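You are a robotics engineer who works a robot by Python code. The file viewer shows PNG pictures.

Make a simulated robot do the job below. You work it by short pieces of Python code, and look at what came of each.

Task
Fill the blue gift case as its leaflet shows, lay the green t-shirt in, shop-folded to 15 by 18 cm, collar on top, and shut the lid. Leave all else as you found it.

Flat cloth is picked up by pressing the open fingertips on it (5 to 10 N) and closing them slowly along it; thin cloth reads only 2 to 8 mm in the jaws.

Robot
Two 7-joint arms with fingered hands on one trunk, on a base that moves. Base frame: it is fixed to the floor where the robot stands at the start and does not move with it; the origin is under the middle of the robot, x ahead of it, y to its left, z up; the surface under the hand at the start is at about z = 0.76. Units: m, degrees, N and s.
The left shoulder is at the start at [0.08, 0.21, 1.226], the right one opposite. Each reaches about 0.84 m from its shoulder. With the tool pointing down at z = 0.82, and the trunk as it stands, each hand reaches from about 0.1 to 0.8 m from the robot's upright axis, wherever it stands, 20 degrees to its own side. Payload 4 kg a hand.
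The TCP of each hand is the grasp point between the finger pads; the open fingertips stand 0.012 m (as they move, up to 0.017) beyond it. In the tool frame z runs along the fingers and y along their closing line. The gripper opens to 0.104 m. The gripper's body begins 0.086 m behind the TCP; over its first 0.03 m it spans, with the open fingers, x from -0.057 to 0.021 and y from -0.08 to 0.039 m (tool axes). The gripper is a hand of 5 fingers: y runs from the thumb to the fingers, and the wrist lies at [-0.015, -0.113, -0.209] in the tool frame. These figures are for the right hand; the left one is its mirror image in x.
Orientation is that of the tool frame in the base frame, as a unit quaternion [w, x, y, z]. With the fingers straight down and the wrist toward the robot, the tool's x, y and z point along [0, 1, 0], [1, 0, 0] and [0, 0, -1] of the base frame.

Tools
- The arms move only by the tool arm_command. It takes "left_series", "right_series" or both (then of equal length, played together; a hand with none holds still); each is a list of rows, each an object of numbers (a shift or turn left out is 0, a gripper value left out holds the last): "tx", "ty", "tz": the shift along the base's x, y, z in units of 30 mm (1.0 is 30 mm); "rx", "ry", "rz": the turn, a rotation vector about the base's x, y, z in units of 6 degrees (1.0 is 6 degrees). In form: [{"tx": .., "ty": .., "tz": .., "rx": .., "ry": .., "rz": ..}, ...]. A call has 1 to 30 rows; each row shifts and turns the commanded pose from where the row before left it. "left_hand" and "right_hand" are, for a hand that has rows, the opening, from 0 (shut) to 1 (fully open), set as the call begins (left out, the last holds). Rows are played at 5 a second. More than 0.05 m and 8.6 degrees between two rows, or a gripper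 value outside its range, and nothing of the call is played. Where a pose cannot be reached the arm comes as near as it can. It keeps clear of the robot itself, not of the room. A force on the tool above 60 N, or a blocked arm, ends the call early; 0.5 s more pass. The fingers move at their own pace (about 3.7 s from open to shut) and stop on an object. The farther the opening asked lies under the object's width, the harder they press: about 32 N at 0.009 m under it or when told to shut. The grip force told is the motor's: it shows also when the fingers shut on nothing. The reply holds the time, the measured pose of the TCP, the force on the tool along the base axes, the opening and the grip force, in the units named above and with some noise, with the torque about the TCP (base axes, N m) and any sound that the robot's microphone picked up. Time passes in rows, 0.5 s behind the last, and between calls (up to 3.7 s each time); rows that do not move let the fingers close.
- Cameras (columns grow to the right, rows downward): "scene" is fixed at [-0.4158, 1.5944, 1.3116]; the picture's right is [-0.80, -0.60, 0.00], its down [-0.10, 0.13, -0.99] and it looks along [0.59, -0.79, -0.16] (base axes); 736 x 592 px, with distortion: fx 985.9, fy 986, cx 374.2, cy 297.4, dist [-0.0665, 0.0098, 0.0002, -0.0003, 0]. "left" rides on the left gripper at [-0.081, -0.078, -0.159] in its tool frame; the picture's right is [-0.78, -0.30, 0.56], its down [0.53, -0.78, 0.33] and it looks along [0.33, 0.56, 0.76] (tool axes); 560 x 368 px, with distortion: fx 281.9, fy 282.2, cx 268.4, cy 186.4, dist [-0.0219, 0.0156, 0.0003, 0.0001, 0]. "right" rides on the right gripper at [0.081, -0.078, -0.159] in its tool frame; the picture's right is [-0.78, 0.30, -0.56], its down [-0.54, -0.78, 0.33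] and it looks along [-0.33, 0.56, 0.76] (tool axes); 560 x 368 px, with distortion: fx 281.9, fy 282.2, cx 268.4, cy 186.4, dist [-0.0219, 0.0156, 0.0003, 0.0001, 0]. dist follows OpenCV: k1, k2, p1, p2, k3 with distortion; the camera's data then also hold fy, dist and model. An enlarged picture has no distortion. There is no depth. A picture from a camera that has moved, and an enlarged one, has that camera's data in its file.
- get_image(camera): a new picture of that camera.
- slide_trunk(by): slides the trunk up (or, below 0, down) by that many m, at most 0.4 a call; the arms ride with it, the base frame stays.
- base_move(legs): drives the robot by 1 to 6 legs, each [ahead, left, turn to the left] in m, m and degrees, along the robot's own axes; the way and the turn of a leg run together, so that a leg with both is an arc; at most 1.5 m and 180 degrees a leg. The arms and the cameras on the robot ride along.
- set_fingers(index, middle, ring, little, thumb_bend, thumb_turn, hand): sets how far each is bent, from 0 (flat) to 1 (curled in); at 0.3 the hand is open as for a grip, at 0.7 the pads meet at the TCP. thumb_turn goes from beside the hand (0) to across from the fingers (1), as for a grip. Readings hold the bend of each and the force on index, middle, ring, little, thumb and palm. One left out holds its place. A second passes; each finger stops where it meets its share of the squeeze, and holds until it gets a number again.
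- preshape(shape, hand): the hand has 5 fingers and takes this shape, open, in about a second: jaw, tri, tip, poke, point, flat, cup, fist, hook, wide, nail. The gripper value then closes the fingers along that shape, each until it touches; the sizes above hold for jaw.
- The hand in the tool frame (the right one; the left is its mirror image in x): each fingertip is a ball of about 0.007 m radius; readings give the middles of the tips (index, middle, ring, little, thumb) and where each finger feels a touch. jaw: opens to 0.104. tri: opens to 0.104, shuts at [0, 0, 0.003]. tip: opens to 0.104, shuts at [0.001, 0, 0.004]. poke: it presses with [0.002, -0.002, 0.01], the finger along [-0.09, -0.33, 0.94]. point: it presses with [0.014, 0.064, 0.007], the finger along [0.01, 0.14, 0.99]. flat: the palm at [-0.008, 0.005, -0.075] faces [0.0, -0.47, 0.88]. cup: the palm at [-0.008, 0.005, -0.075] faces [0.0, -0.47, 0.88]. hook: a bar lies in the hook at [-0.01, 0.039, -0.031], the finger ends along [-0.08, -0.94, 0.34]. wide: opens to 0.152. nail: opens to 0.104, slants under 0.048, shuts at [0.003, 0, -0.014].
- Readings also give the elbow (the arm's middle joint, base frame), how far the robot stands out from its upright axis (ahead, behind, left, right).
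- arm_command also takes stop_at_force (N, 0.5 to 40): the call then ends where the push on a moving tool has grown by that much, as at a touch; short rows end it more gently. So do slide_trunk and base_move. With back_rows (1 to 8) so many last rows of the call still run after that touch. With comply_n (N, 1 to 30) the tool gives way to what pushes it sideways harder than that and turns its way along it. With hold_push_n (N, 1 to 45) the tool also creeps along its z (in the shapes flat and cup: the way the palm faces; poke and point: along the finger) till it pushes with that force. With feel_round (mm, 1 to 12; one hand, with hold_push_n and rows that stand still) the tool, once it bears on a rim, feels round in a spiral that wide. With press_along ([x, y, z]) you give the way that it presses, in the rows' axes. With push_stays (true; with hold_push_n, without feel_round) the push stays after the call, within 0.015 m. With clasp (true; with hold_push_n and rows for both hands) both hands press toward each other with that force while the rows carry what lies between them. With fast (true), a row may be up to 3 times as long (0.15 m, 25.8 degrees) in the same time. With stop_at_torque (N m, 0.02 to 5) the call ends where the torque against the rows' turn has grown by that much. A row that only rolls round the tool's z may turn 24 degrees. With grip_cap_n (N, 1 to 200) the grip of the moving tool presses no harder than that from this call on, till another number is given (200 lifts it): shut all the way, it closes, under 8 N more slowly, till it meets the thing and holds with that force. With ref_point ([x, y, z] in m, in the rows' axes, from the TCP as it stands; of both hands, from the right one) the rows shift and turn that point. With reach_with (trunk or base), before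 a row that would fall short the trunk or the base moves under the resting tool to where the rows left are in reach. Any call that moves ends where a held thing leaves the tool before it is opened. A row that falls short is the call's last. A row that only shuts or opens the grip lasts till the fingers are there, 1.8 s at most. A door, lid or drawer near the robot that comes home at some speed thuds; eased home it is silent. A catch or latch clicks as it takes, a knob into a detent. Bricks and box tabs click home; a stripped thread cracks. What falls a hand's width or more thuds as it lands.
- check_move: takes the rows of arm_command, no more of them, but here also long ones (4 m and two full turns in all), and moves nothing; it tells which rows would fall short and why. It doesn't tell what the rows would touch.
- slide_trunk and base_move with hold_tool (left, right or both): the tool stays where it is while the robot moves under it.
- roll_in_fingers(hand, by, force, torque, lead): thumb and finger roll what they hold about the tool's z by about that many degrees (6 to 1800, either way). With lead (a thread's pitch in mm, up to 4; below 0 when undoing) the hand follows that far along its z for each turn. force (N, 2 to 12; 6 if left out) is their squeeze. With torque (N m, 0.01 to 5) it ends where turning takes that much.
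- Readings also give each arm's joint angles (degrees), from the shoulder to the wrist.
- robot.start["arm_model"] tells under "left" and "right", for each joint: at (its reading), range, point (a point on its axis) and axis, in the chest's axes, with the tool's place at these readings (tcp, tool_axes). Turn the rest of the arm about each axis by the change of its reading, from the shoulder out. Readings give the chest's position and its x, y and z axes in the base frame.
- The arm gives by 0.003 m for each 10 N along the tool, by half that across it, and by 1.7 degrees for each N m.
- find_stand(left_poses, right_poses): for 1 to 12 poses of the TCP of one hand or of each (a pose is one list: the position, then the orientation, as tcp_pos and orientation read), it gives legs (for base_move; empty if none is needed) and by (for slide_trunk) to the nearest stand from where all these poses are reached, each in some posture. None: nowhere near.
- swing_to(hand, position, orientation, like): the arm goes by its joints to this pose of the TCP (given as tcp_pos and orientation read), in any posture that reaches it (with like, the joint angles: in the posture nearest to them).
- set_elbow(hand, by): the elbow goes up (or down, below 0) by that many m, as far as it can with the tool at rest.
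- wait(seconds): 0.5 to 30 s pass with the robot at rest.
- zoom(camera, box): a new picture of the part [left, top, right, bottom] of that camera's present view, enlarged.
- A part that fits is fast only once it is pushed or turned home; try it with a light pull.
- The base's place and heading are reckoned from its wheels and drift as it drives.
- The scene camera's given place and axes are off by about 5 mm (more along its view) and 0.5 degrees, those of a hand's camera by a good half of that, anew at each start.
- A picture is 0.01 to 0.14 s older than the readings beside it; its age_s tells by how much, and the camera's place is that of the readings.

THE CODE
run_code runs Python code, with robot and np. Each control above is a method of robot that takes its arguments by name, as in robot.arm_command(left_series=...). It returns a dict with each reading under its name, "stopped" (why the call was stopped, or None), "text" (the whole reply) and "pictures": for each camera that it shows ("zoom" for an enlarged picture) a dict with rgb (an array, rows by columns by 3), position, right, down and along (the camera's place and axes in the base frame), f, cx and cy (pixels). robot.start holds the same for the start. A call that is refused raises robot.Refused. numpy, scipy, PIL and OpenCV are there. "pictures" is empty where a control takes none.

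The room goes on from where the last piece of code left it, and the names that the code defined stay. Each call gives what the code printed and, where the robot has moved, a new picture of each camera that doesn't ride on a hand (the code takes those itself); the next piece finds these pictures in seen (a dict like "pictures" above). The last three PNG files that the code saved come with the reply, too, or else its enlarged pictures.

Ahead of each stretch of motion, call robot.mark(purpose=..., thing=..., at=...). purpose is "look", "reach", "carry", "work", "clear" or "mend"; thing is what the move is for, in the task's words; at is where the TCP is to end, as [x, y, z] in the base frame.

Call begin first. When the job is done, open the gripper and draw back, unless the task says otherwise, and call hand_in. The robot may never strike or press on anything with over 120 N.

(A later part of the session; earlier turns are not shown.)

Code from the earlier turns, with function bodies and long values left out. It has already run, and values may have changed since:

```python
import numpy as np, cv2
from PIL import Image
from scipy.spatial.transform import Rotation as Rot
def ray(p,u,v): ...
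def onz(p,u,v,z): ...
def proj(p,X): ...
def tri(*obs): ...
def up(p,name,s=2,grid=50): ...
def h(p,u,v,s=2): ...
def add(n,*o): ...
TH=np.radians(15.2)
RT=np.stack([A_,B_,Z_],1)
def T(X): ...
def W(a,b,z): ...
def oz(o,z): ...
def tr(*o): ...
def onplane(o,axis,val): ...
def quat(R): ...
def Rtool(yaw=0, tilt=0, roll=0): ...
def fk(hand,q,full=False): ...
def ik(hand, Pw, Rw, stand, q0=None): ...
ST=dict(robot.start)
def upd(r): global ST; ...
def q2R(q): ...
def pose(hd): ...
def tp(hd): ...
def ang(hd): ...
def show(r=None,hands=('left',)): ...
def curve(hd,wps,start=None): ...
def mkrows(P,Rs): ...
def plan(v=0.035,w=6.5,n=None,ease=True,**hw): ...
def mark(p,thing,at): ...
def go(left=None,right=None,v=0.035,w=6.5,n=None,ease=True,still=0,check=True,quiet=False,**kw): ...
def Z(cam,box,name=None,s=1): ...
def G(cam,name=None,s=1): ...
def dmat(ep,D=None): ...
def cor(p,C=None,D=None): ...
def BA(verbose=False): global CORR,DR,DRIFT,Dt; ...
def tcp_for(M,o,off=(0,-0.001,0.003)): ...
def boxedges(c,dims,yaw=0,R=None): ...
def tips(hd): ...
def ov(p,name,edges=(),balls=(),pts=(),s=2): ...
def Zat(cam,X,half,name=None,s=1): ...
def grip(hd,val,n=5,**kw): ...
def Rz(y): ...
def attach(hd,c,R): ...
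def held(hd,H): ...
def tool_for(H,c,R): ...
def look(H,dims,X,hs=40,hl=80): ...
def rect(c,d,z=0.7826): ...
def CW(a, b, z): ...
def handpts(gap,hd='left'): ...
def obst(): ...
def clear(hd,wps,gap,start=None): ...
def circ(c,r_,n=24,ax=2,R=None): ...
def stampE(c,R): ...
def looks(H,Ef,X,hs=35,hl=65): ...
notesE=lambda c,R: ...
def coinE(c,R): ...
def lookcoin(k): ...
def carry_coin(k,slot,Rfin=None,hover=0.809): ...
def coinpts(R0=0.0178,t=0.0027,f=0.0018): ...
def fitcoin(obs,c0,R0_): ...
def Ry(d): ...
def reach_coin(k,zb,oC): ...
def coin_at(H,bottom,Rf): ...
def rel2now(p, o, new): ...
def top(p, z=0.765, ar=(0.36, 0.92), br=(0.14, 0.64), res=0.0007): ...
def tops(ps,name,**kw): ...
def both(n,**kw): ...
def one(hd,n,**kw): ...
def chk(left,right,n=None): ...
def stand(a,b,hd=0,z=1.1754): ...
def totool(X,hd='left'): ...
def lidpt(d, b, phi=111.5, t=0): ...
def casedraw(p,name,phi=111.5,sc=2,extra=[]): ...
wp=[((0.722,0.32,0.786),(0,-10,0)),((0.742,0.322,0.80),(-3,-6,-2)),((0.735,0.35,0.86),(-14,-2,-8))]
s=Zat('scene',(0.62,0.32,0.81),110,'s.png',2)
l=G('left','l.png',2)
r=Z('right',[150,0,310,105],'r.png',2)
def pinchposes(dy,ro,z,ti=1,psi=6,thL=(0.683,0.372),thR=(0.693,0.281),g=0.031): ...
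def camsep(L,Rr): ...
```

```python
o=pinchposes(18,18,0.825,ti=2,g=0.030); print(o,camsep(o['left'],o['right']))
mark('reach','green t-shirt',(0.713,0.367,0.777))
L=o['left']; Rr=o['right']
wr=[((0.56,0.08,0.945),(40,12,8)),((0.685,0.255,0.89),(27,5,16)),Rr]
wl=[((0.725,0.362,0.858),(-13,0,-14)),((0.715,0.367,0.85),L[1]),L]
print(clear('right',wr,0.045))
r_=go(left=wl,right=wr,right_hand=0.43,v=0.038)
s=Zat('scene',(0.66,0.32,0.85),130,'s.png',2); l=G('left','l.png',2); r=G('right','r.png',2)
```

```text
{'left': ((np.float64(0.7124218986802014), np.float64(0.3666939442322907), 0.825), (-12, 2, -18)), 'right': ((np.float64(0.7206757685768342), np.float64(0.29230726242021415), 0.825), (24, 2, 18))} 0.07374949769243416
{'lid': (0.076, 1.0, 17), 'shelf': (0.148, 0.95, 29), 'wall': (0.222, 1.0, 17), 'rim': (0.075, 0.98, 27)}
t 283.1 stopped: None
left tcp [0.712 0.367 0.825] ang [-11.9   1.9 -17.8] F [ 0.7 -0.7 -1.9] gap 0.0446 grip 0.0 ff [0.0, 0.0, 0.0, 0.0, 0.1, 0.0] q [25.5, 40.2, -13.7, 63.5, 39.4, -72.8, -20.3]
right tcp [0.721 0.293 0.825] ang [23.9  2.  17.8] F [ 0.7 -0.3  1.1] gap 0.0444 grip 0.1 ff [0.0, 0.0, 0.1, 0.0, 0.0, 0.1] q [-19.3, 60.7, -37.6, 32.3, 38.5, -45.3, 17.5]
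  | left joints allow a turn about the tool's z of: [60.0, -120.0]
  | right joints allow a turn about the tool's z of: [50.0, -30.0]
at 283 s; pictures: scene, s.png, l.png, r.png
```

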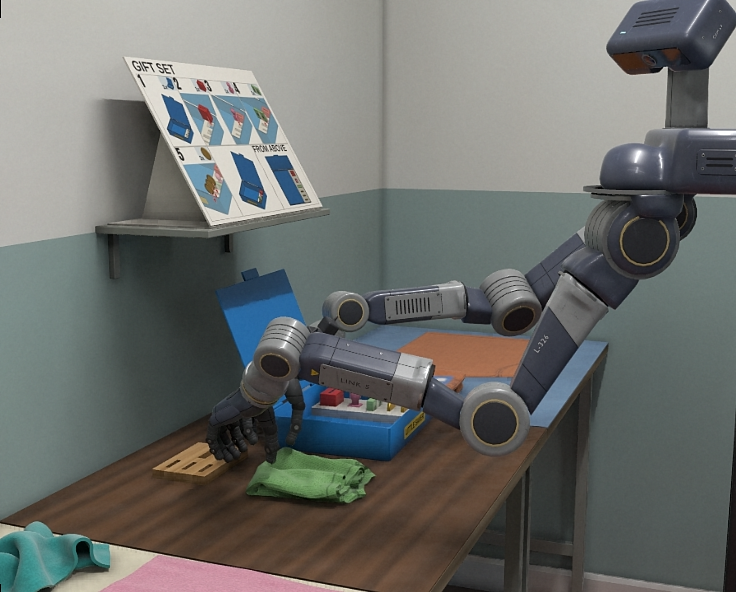

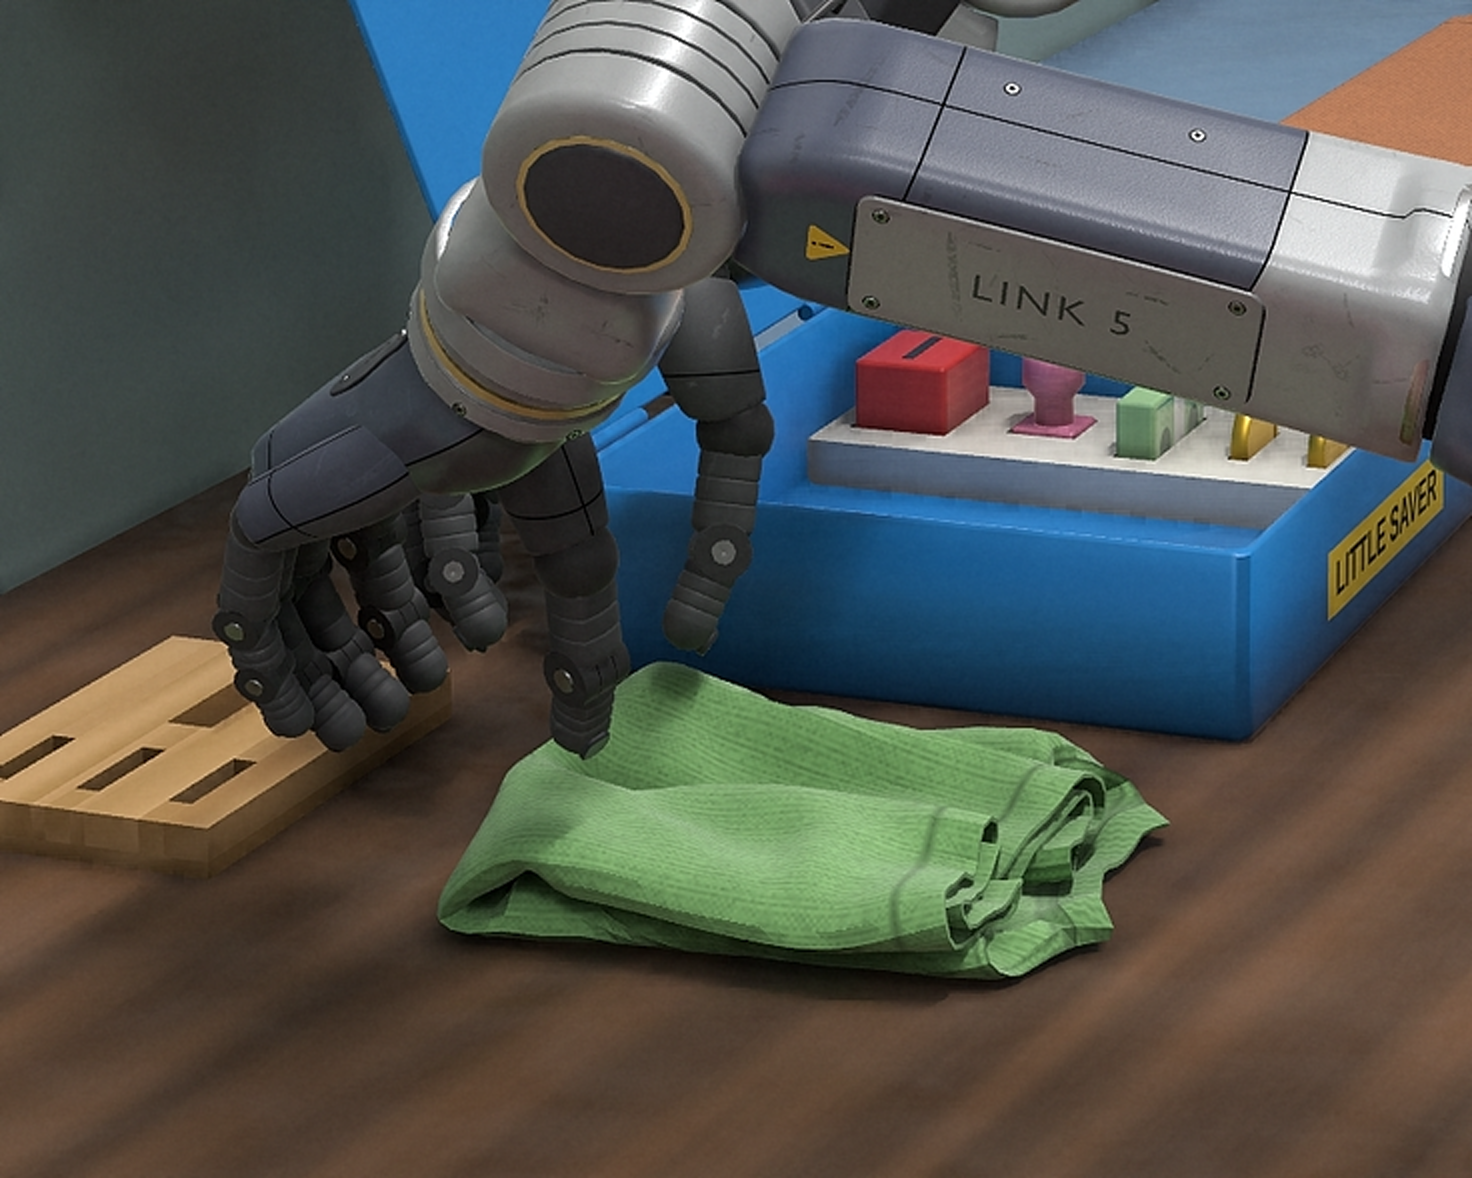

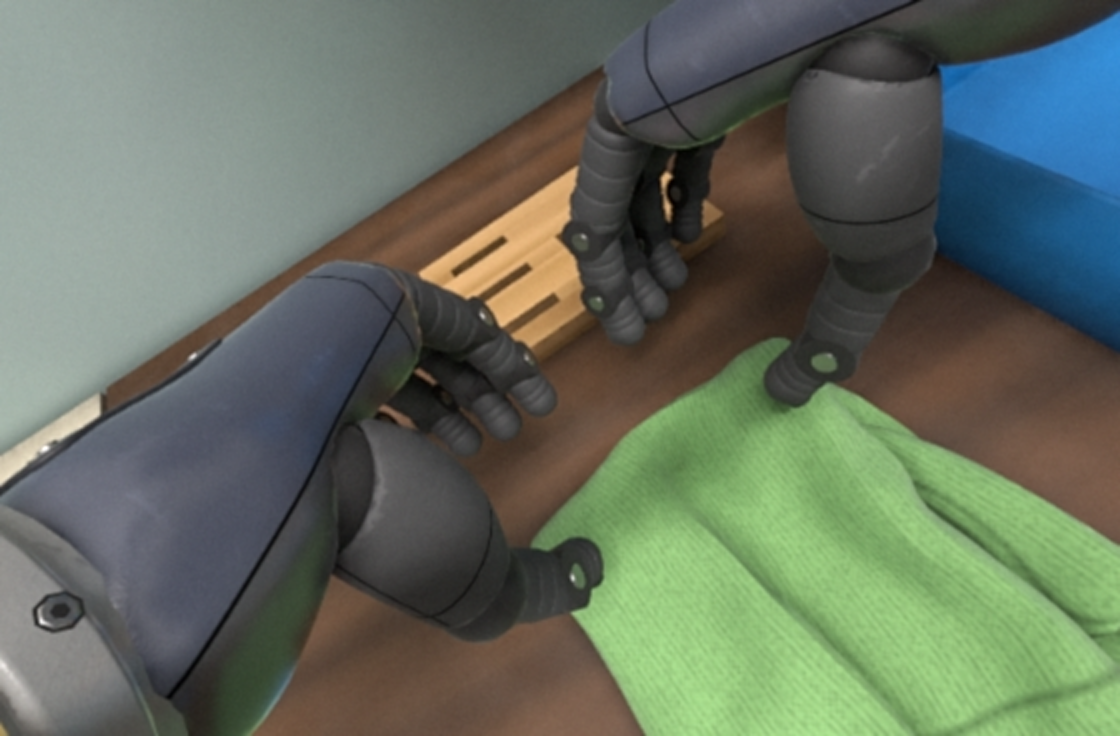

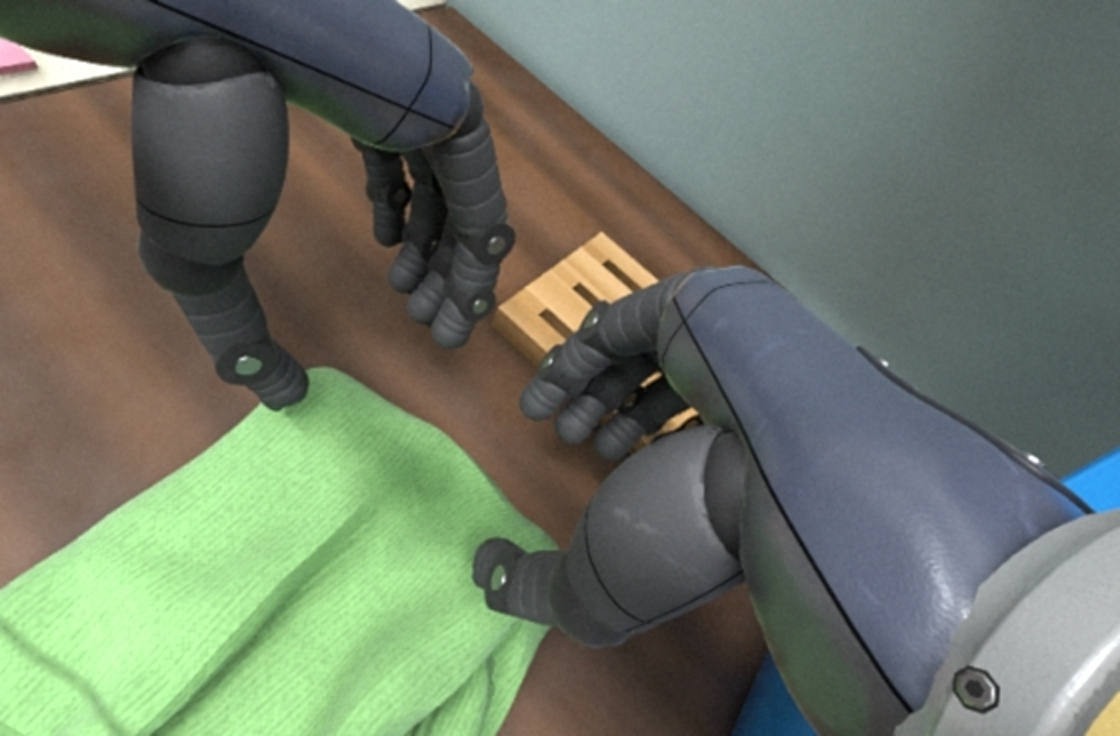

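```python
def tips(hd):
    P,R=pose(hd); return np.array([T(P+R@np.array(t)) for t in ST[hd+'_fingertips']])
print(tips('left')); print(tips('right'))
def topm(ps,name,z,ar,br,res,pts=()):
    ims=[]
    for p in ps:
        im=top(p,z=z,ar=ar,br=br,res=res)
        for x in pts: cv2.circle(im,(int((br[1]-x[1])/res),int((ar[1]-x[0])/res)),int(0.007/res),(255,0,0),1)
        ims.append(im)
    Image.fromarray(np.concatenate(ims,1)).save(name)
topm([l,r],'t.png',0.783,(0.58,0.78),(0.22,0.42),0.0003,np.r_[tips('left'),tips('right')])
```

```text
[[0.74  0.353 0.825]
 [0.743 0.37  0.819]
 [0.747 0.386 0.818]
 [0.752 0.402 0.825]
 [0.682 0.371 0.822]]
[[0.744 0.31  0.824]
 [0.753 0.297 0.82 ]
 [0.759 0.281 0.818]
 [0.768 0.265 0.825]
 [0.693 0.282 0.822]]
at 283 s; pictures: t.png
```

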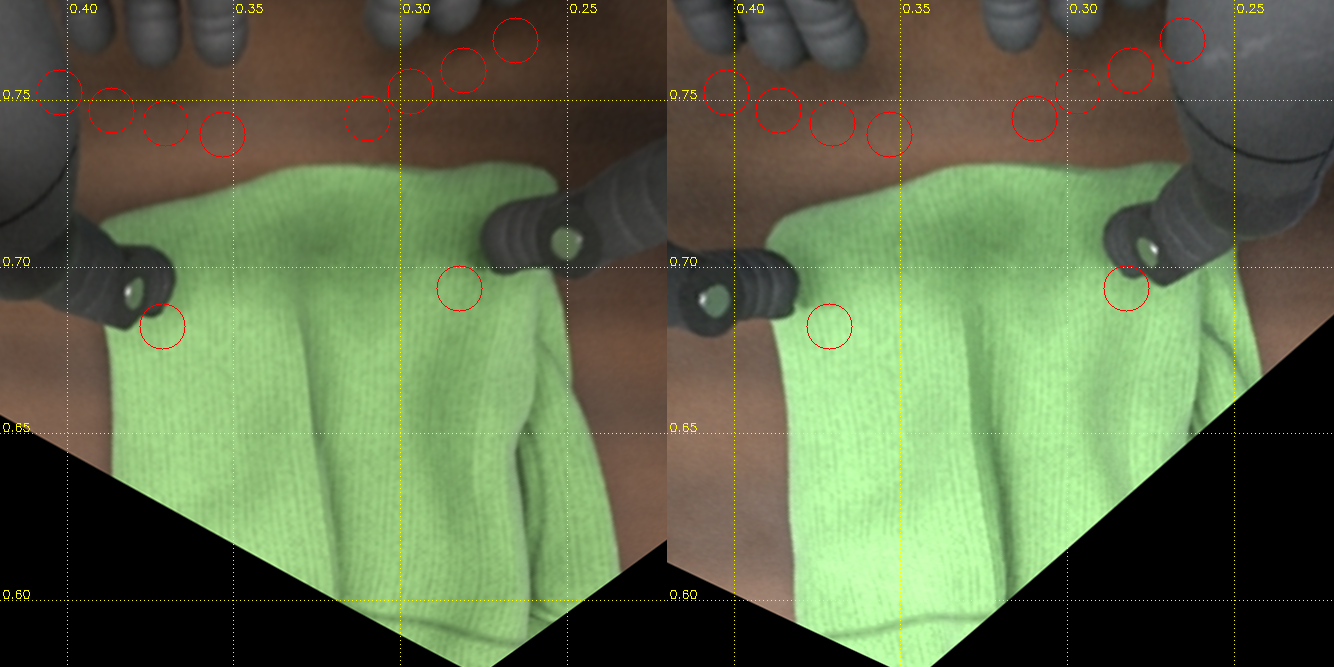

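```python
r_=go(left=[((0.712,0.365,0.781),(-12,2,-18))],right=[((0.720,0.292,0.781),(24,2,18))],v=0.014)
r_=both(5,hold_push_n=7,press_along=[0,0,-1])
print(tips('left')); print(tips('right'))
s=Zat('scene',(0.66,0.32,0.81),110,'s.png',2); l=G('left','l.png',2); r=G('right','r.png',2)
```

```text
t 284.8 stopped: None
left tcp [0.712 0.365 0.781] ang [-11.9   2.1 -18.4] F [-0.1  0.9  1.5] gap 0.0446 grip 0.0 ff [0.0, 0.0, 0.0, 0.1, 0.0, 0.0] q [24.8, 38.1, -13.1, 57.7, 40.9, -66.8, -25.3]
right tcp [0.72  0.292 0.781] ang [24.1  1.8 18.1] F [ 2.6 -1.   3.1] gap 0.0446 grip 0.0 ff [0.0, 0.0, 0.0, 0.1, 0.0, 0.0] q [-22.1, 60.0, -35.5, 23.4, 42.0, -38.2, 11.0]
  | left joints allow a turn about the tool's z of: [50.0, -120.0]
  | right joints allow a turn about the tool's z of: [40.0, -10.0]
t 286.4 stopped: None
left tcp [0.712 0.365 0.779] ang [-11.9   2.  -18.3] F [0.4 2.3 6.8] gap 0.0439 grip 0.1 ff [0.1, 0.0, 0.0, 0.0, 0.1, 0.0] q [24.7, 38.3, -13.1, 57.0, 40.9, -66.4, -25.5]
right tcp [0.72  0.292 0.78 ] ang [24.3  1.8 18.2] F [ 2.5 -1.6  6.5] gap 0.0455 grip 0.0 ff [0.0, 0.1, 0.0, 0.1, 0.0, 0.1] q [-22.3, 60.2, -35.2, 22.5, 42.4, -37.9, 10.3]
  | left joints allow a turn about the tool's z of: [50.0, -120.0]
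  | right joints allow a turn about the tool's z of: [40.0, -10.0]
[[0.74  0.352 0.779]
 [0.743 0.369 0.773]
 [0.747 0.385 0.772]
 [0.753 0.401 0.779]
 [0.683 0.371 0.775]]
[[0.743 0.309 0.779]
 [0.752 0.296 0.775]
 [0.758 0.28  0.773]
 [0.767 0.265 0.779]
 [0.692 0.28  0.778]]
at 286 s; pictures: scene, s.png, l.png, r.png
```

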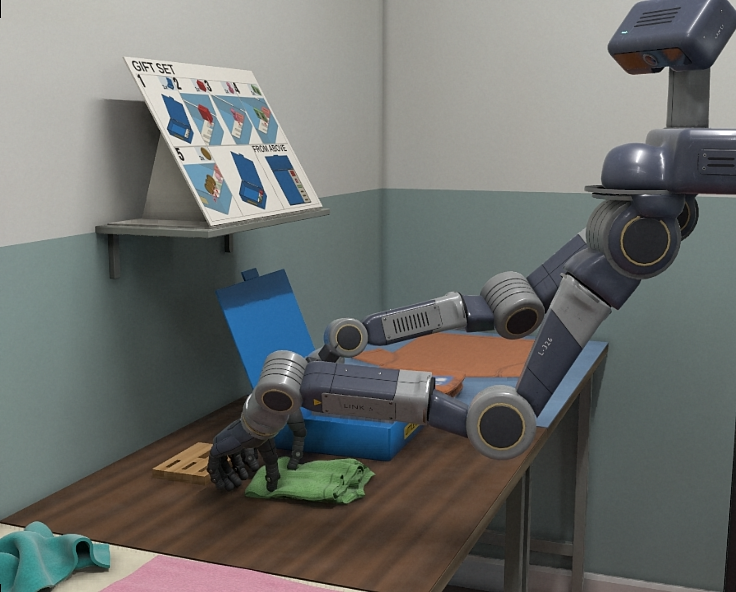

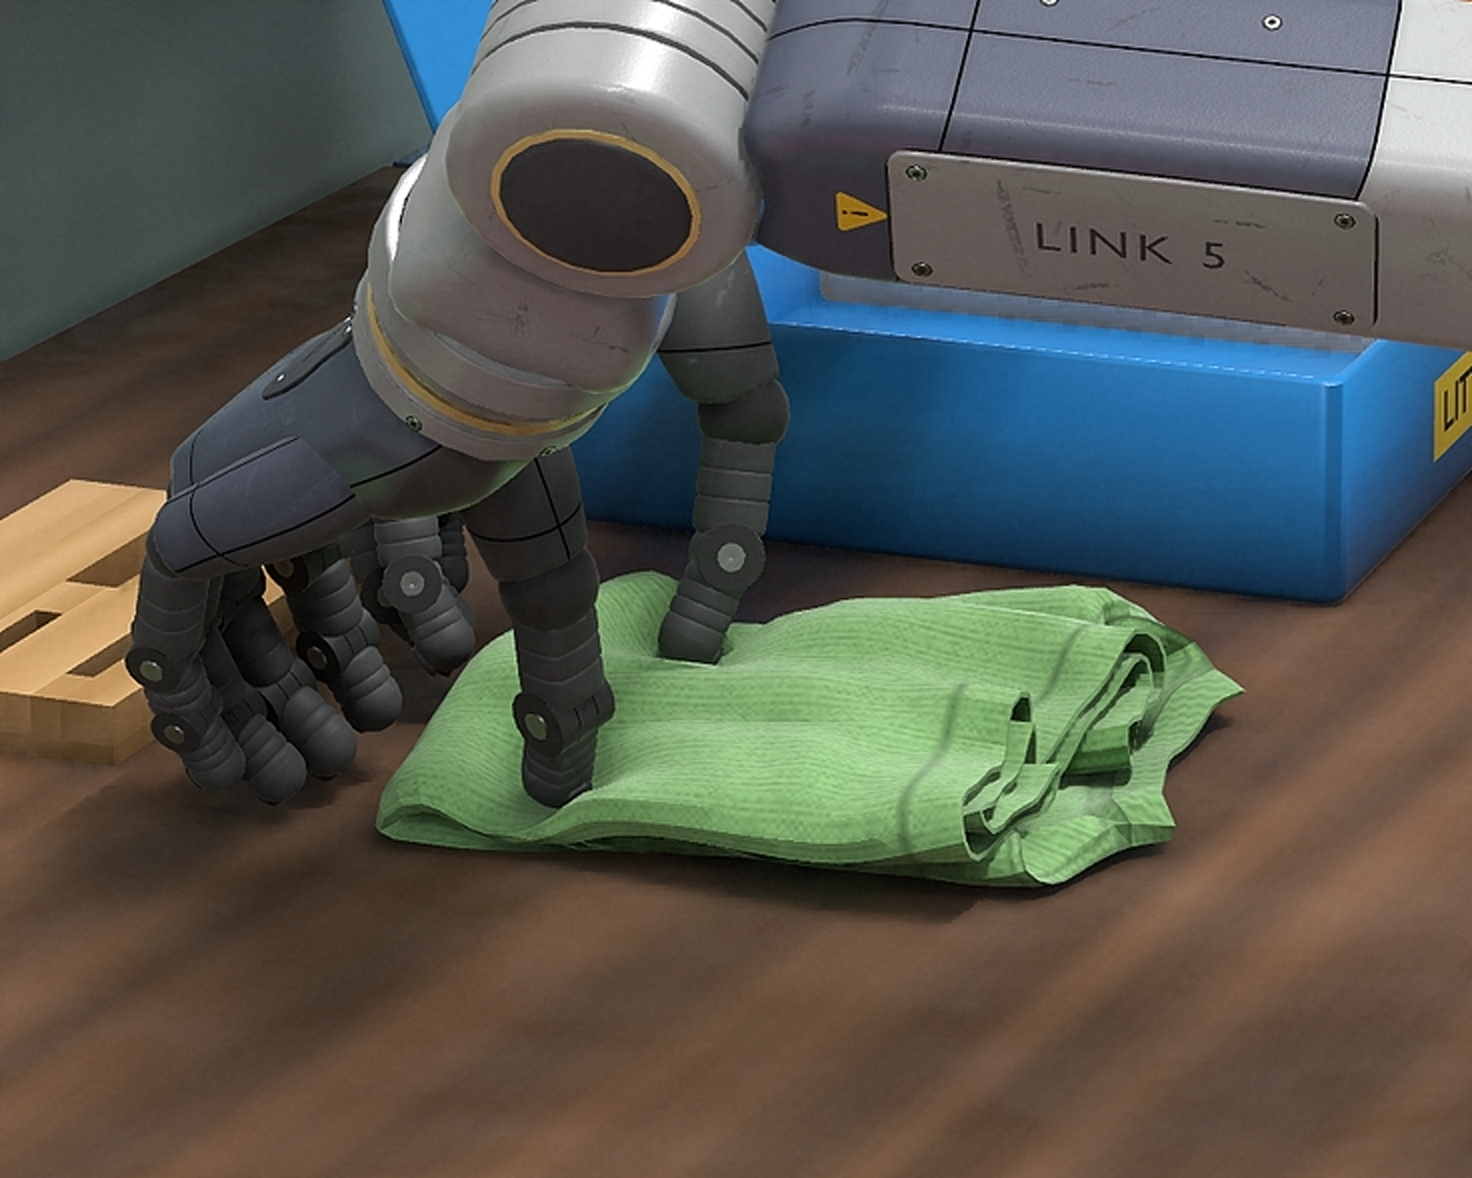

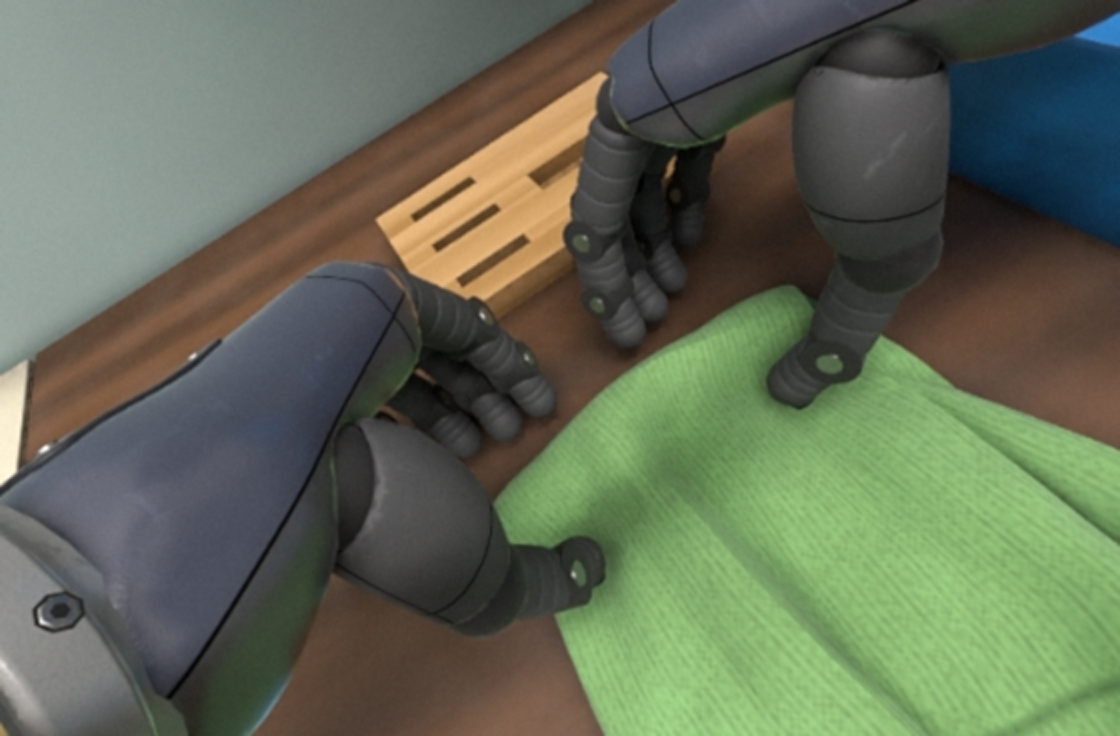

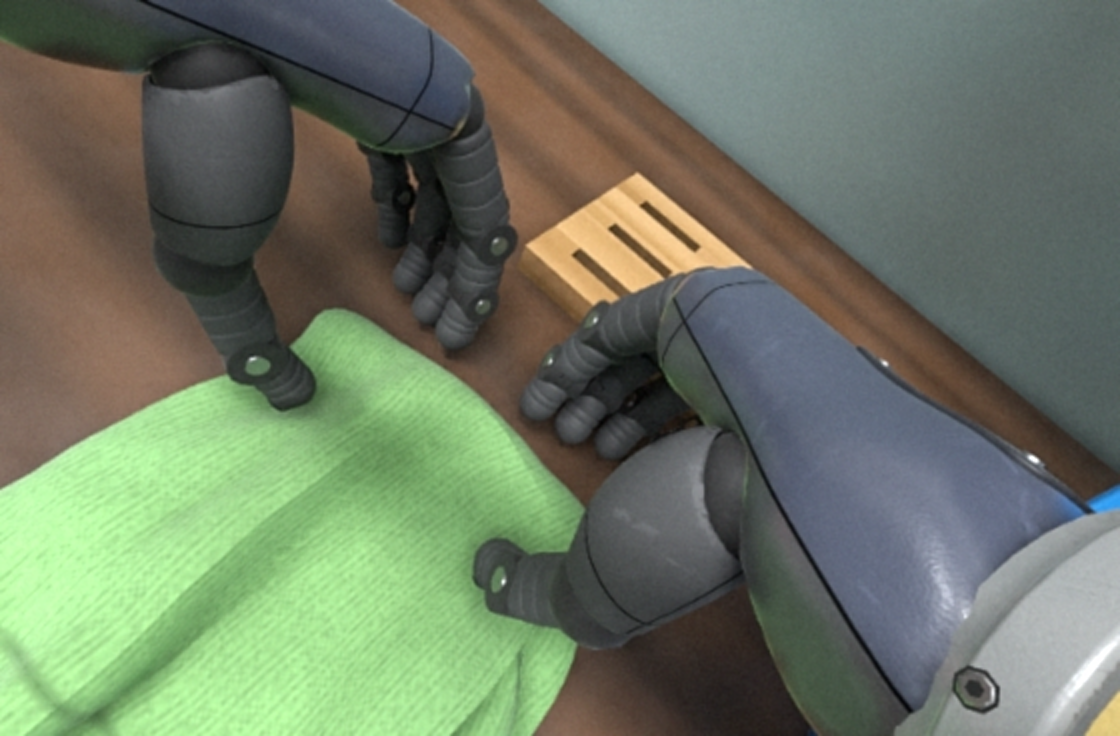

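```python
mark('work','green t-shirt',(0.712,0.369,0.777))
ser={}
for hd,yaw,sb in (('left',-12,1),('right',24,-1)):
    ax=Rot.from_euler('z',np.degrees(TH)+yaw,degrees=True).as_matrix()@np.array([0,-1.,0]); rows=[]
    for i in range(10):
        dr=ax*(-1.3/6 if i<3 else 0); d=RT@np.array([-0.0004 if 1<=i<8 else 0,sb*0.0005 if 1<=i<8 else 0,-0.0007 if i<3 else 0])/0.03
        rows.append(dict(tx=float(d[0]),ty=float(d[1]),tz=float(d[2]),rx=float(dr[0]),ry=float(dr[1]),rz=float(dr[2])))
    ser[hd+'_series']=rows
r_=upd(robot.arm_command(**ser,left_hand=0,right_hand=0,hold_push_n=7,press_along=[0,0,-1],grip_cap_n=16)); show(r_,('left','right'))
print(r_['left_fingertips'],r_['right_fingertips'])
s=Zat('scene',(0.66,0.32,0.81),110,'s.png',2); l=G('left','l.png',2); r=G('right','r.png',2)
```

```text
t 288.9 stopped: None
left tcp [0.71  0.369 0.777] ang [-11.7  -1.7 -18.4] F [ 0.2 -0.5  5.4] gap 0.0 grip 16.3 ff [0.0, 0.0, 0.6, 0.1, 0.1, 0.0] q [24.4, 40.4, -13.7, 54.7, 39.4, -68.8, -23.4]
right tcp [0.717 0.29  0.779] ang [24.3 -1.8 18.4] F [1.3 2.4 6.3] gap 0.0 grip 16.0 ff [0.0, 0.0, 0.0, 0.0, 0.0, 0.1] q [-23.9, 63.2, -33.9, 17.1, 44.7, -40.1, 8.0]
  | left joints allow a turn about the tool's z of: [40.0, -110.0]
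  | right joints allow a turn about the tool's z of: [30.0, -10.0]
[[-0.0063, 0.0031, 0.004], [0.0108, 0.0033, 0.0041], [0.0269, -0.0003, 0.0001], [0.0429, 0.0023, -0.012], [-0.0031, -0.0147, 0.0032]] [[0.0029, 0.0044, 0.0043], [-0.0107, 0.004, 0.0041], [-0.0282, 0.0013, 0.0005], [-0.0425, 0.0026, -0.0121], [0.0, -0.0149, 0.0037]]
at 291 s; pictures: scene, s.png, l.png, r.png
```

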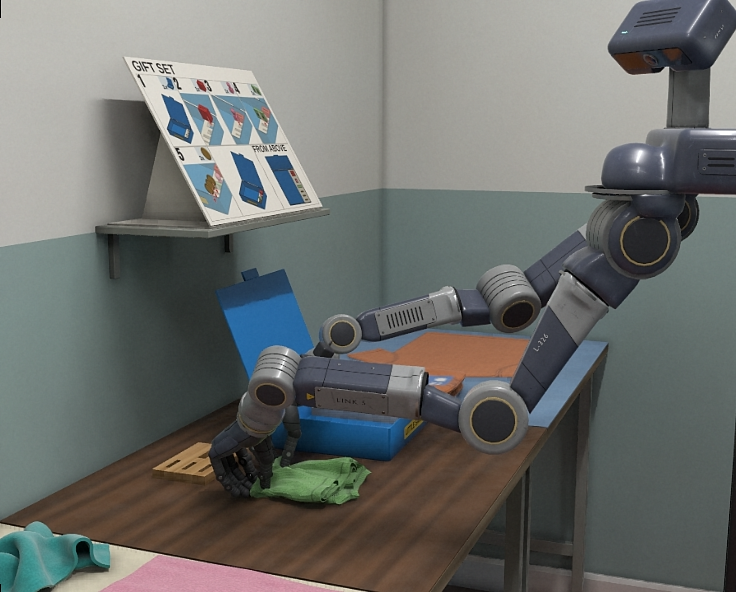

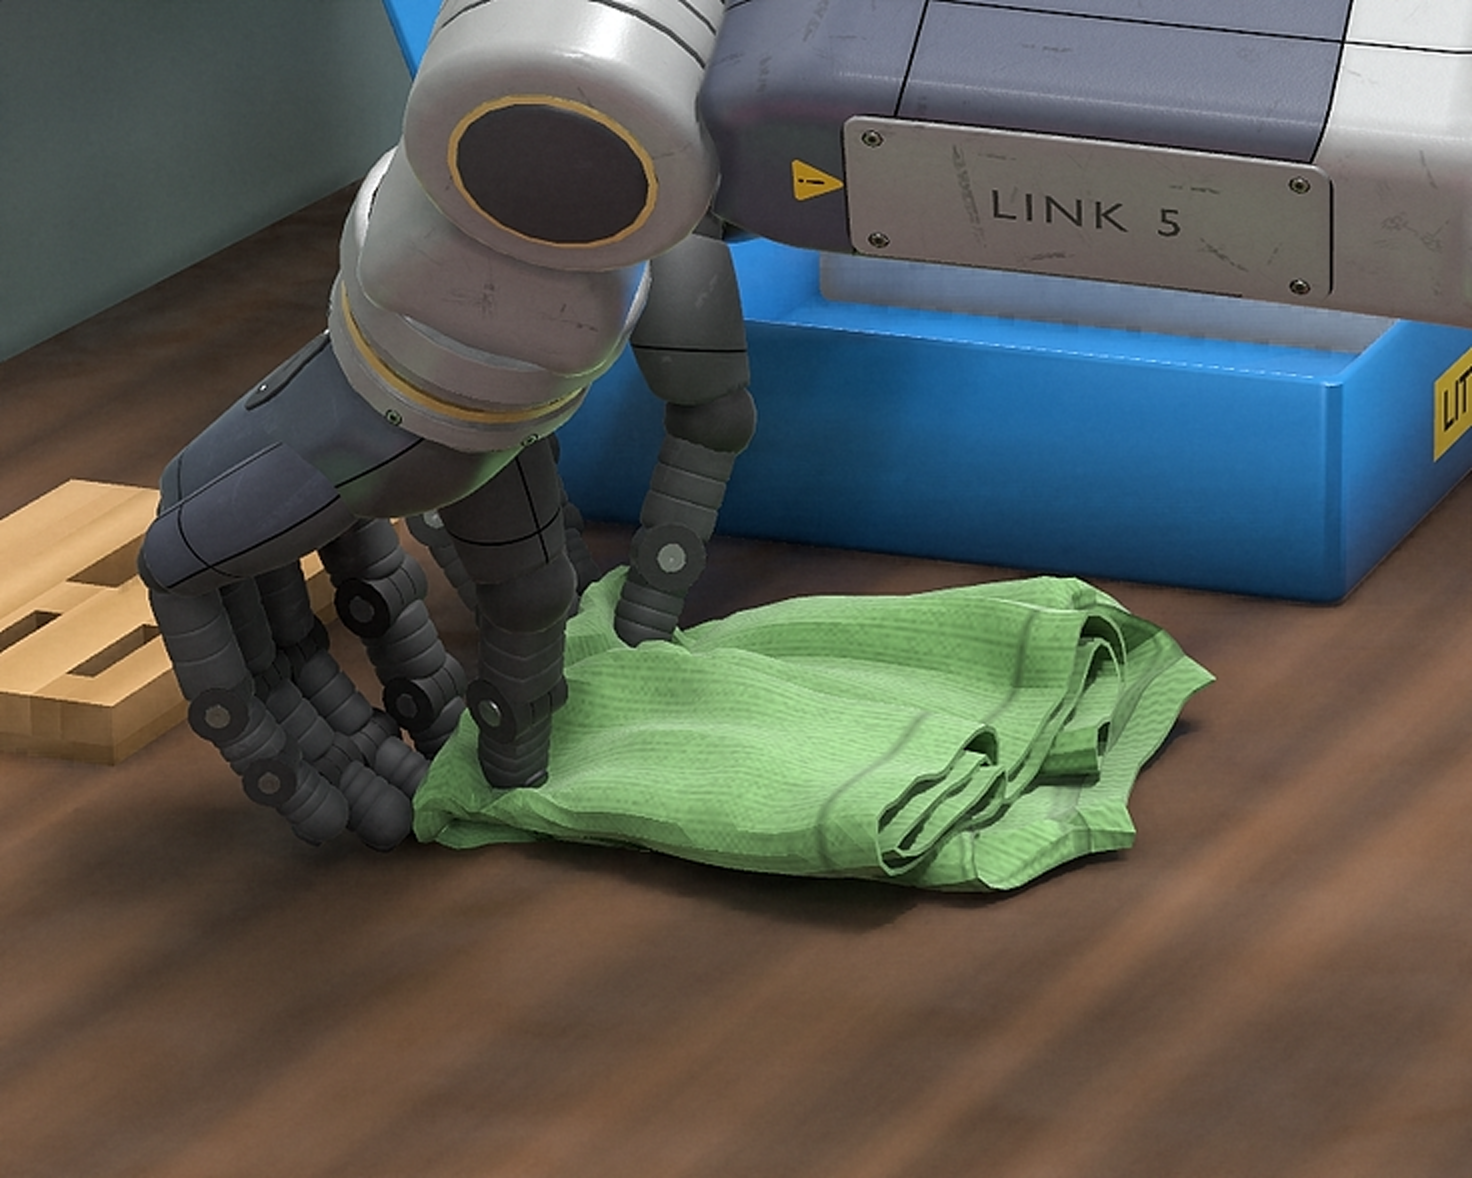

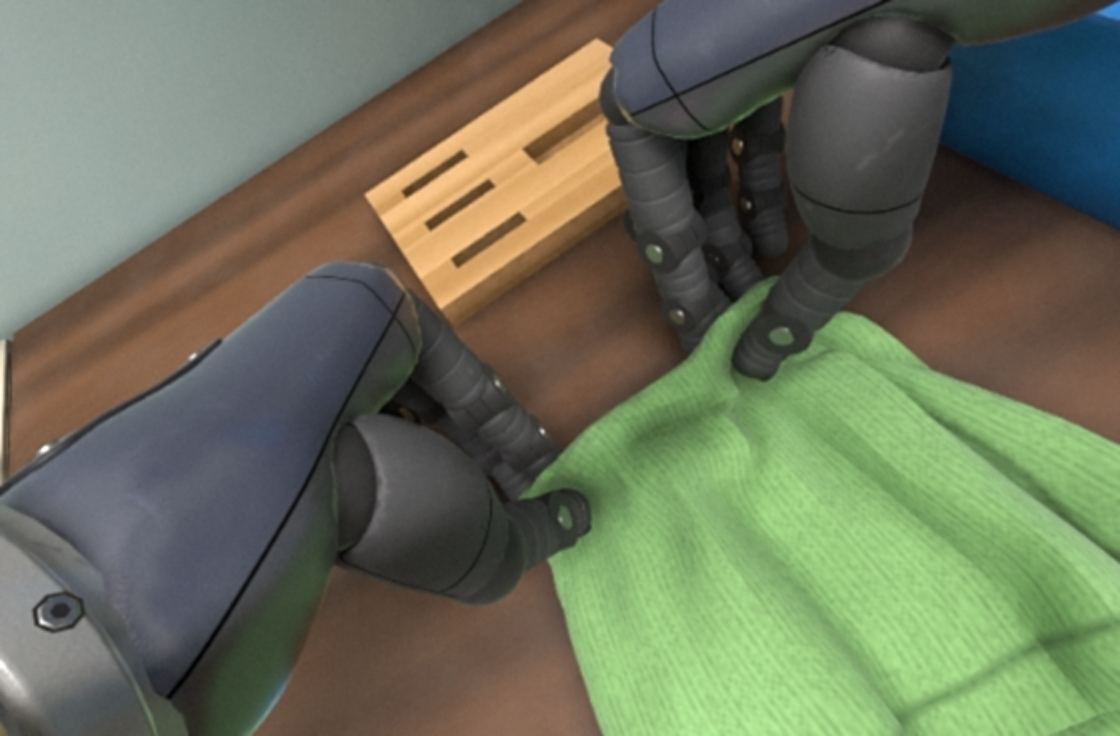

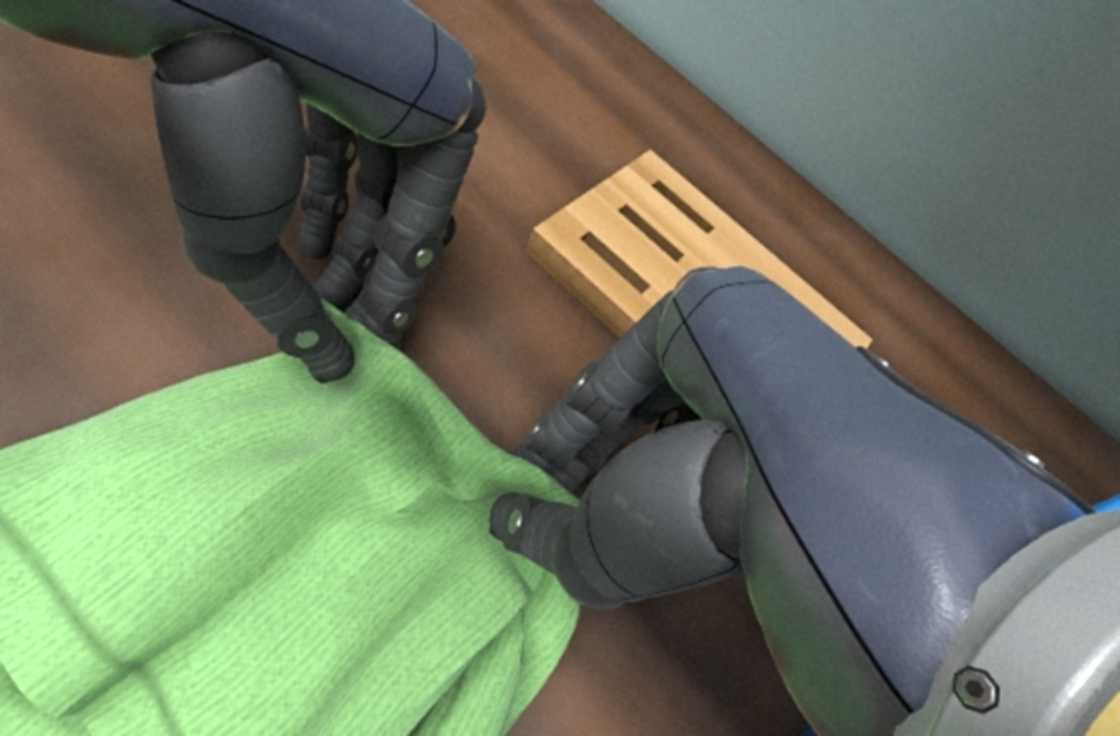

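```python
def pair(wps):
    L=[];Rr=[]
    for (a,b,z),psi,sep,dy,ti,ro in wps:
        n=np.array([-np.sin(np.radians(psi)),np.cos(np.radians(psi))])*sep/2
        L.append(((a+n[0],b+n[1],z),(psi-dy,ti,-ro))); Rr.append(((a-n[0],b-n[1],z),(psi+dy,ti,ro)))
        assert camsep(L[-1],Rr[-1])>0.066,camsep(L[-1],Rr[-1])
    return dict(left=L,right=Rr)
mark('carry','green t-shirt',(0.638,0.095,0.815))
r_=go(**pair([((0.708,0.329,0.825),5,0.084,18,4,17),((0.68,0.325,0.895),4,0.088,16,12,15)]),v=0.018)
s=Zat('scene',(0.64,0.32,0.84),120,'s.png',2); l=G('left','l.png',2); r=G('right','r.png',2)
```

```text
t 293.5 stopped: None
left tcp [0.677 0.367 0.89 ] ang [-12.2  11.5 -14.7] F [ 2.4 -5.2 -2.3] gap 0.0 grip 16.1 ff [0.0, 0.0, 0.0, 0.1, 0.0, 0.0] q [28.7, 32.1, -11.6, 85.3, 39.6, -77.3, -20.0]
right tcp [0.681 0.28  0.891] ang [20.  11.5 14.9] F [-0.3  4.2  0.4] gap 0.0 grip 16.2 ff [0.1, 0.0, 0.0, 0.1, 0.0, 0.1] q [-12.3, 49.9, -40.5, 65.3, 17.4, -56.0, 36.0]
  | left joints allow a turn about the tool's z of: [110.0, -190.0]
  | right joints allow a turn about the tool's z of: [90.0, -90.0]
at 295 s; pictures: scene, s.png, l.png, r.png
```

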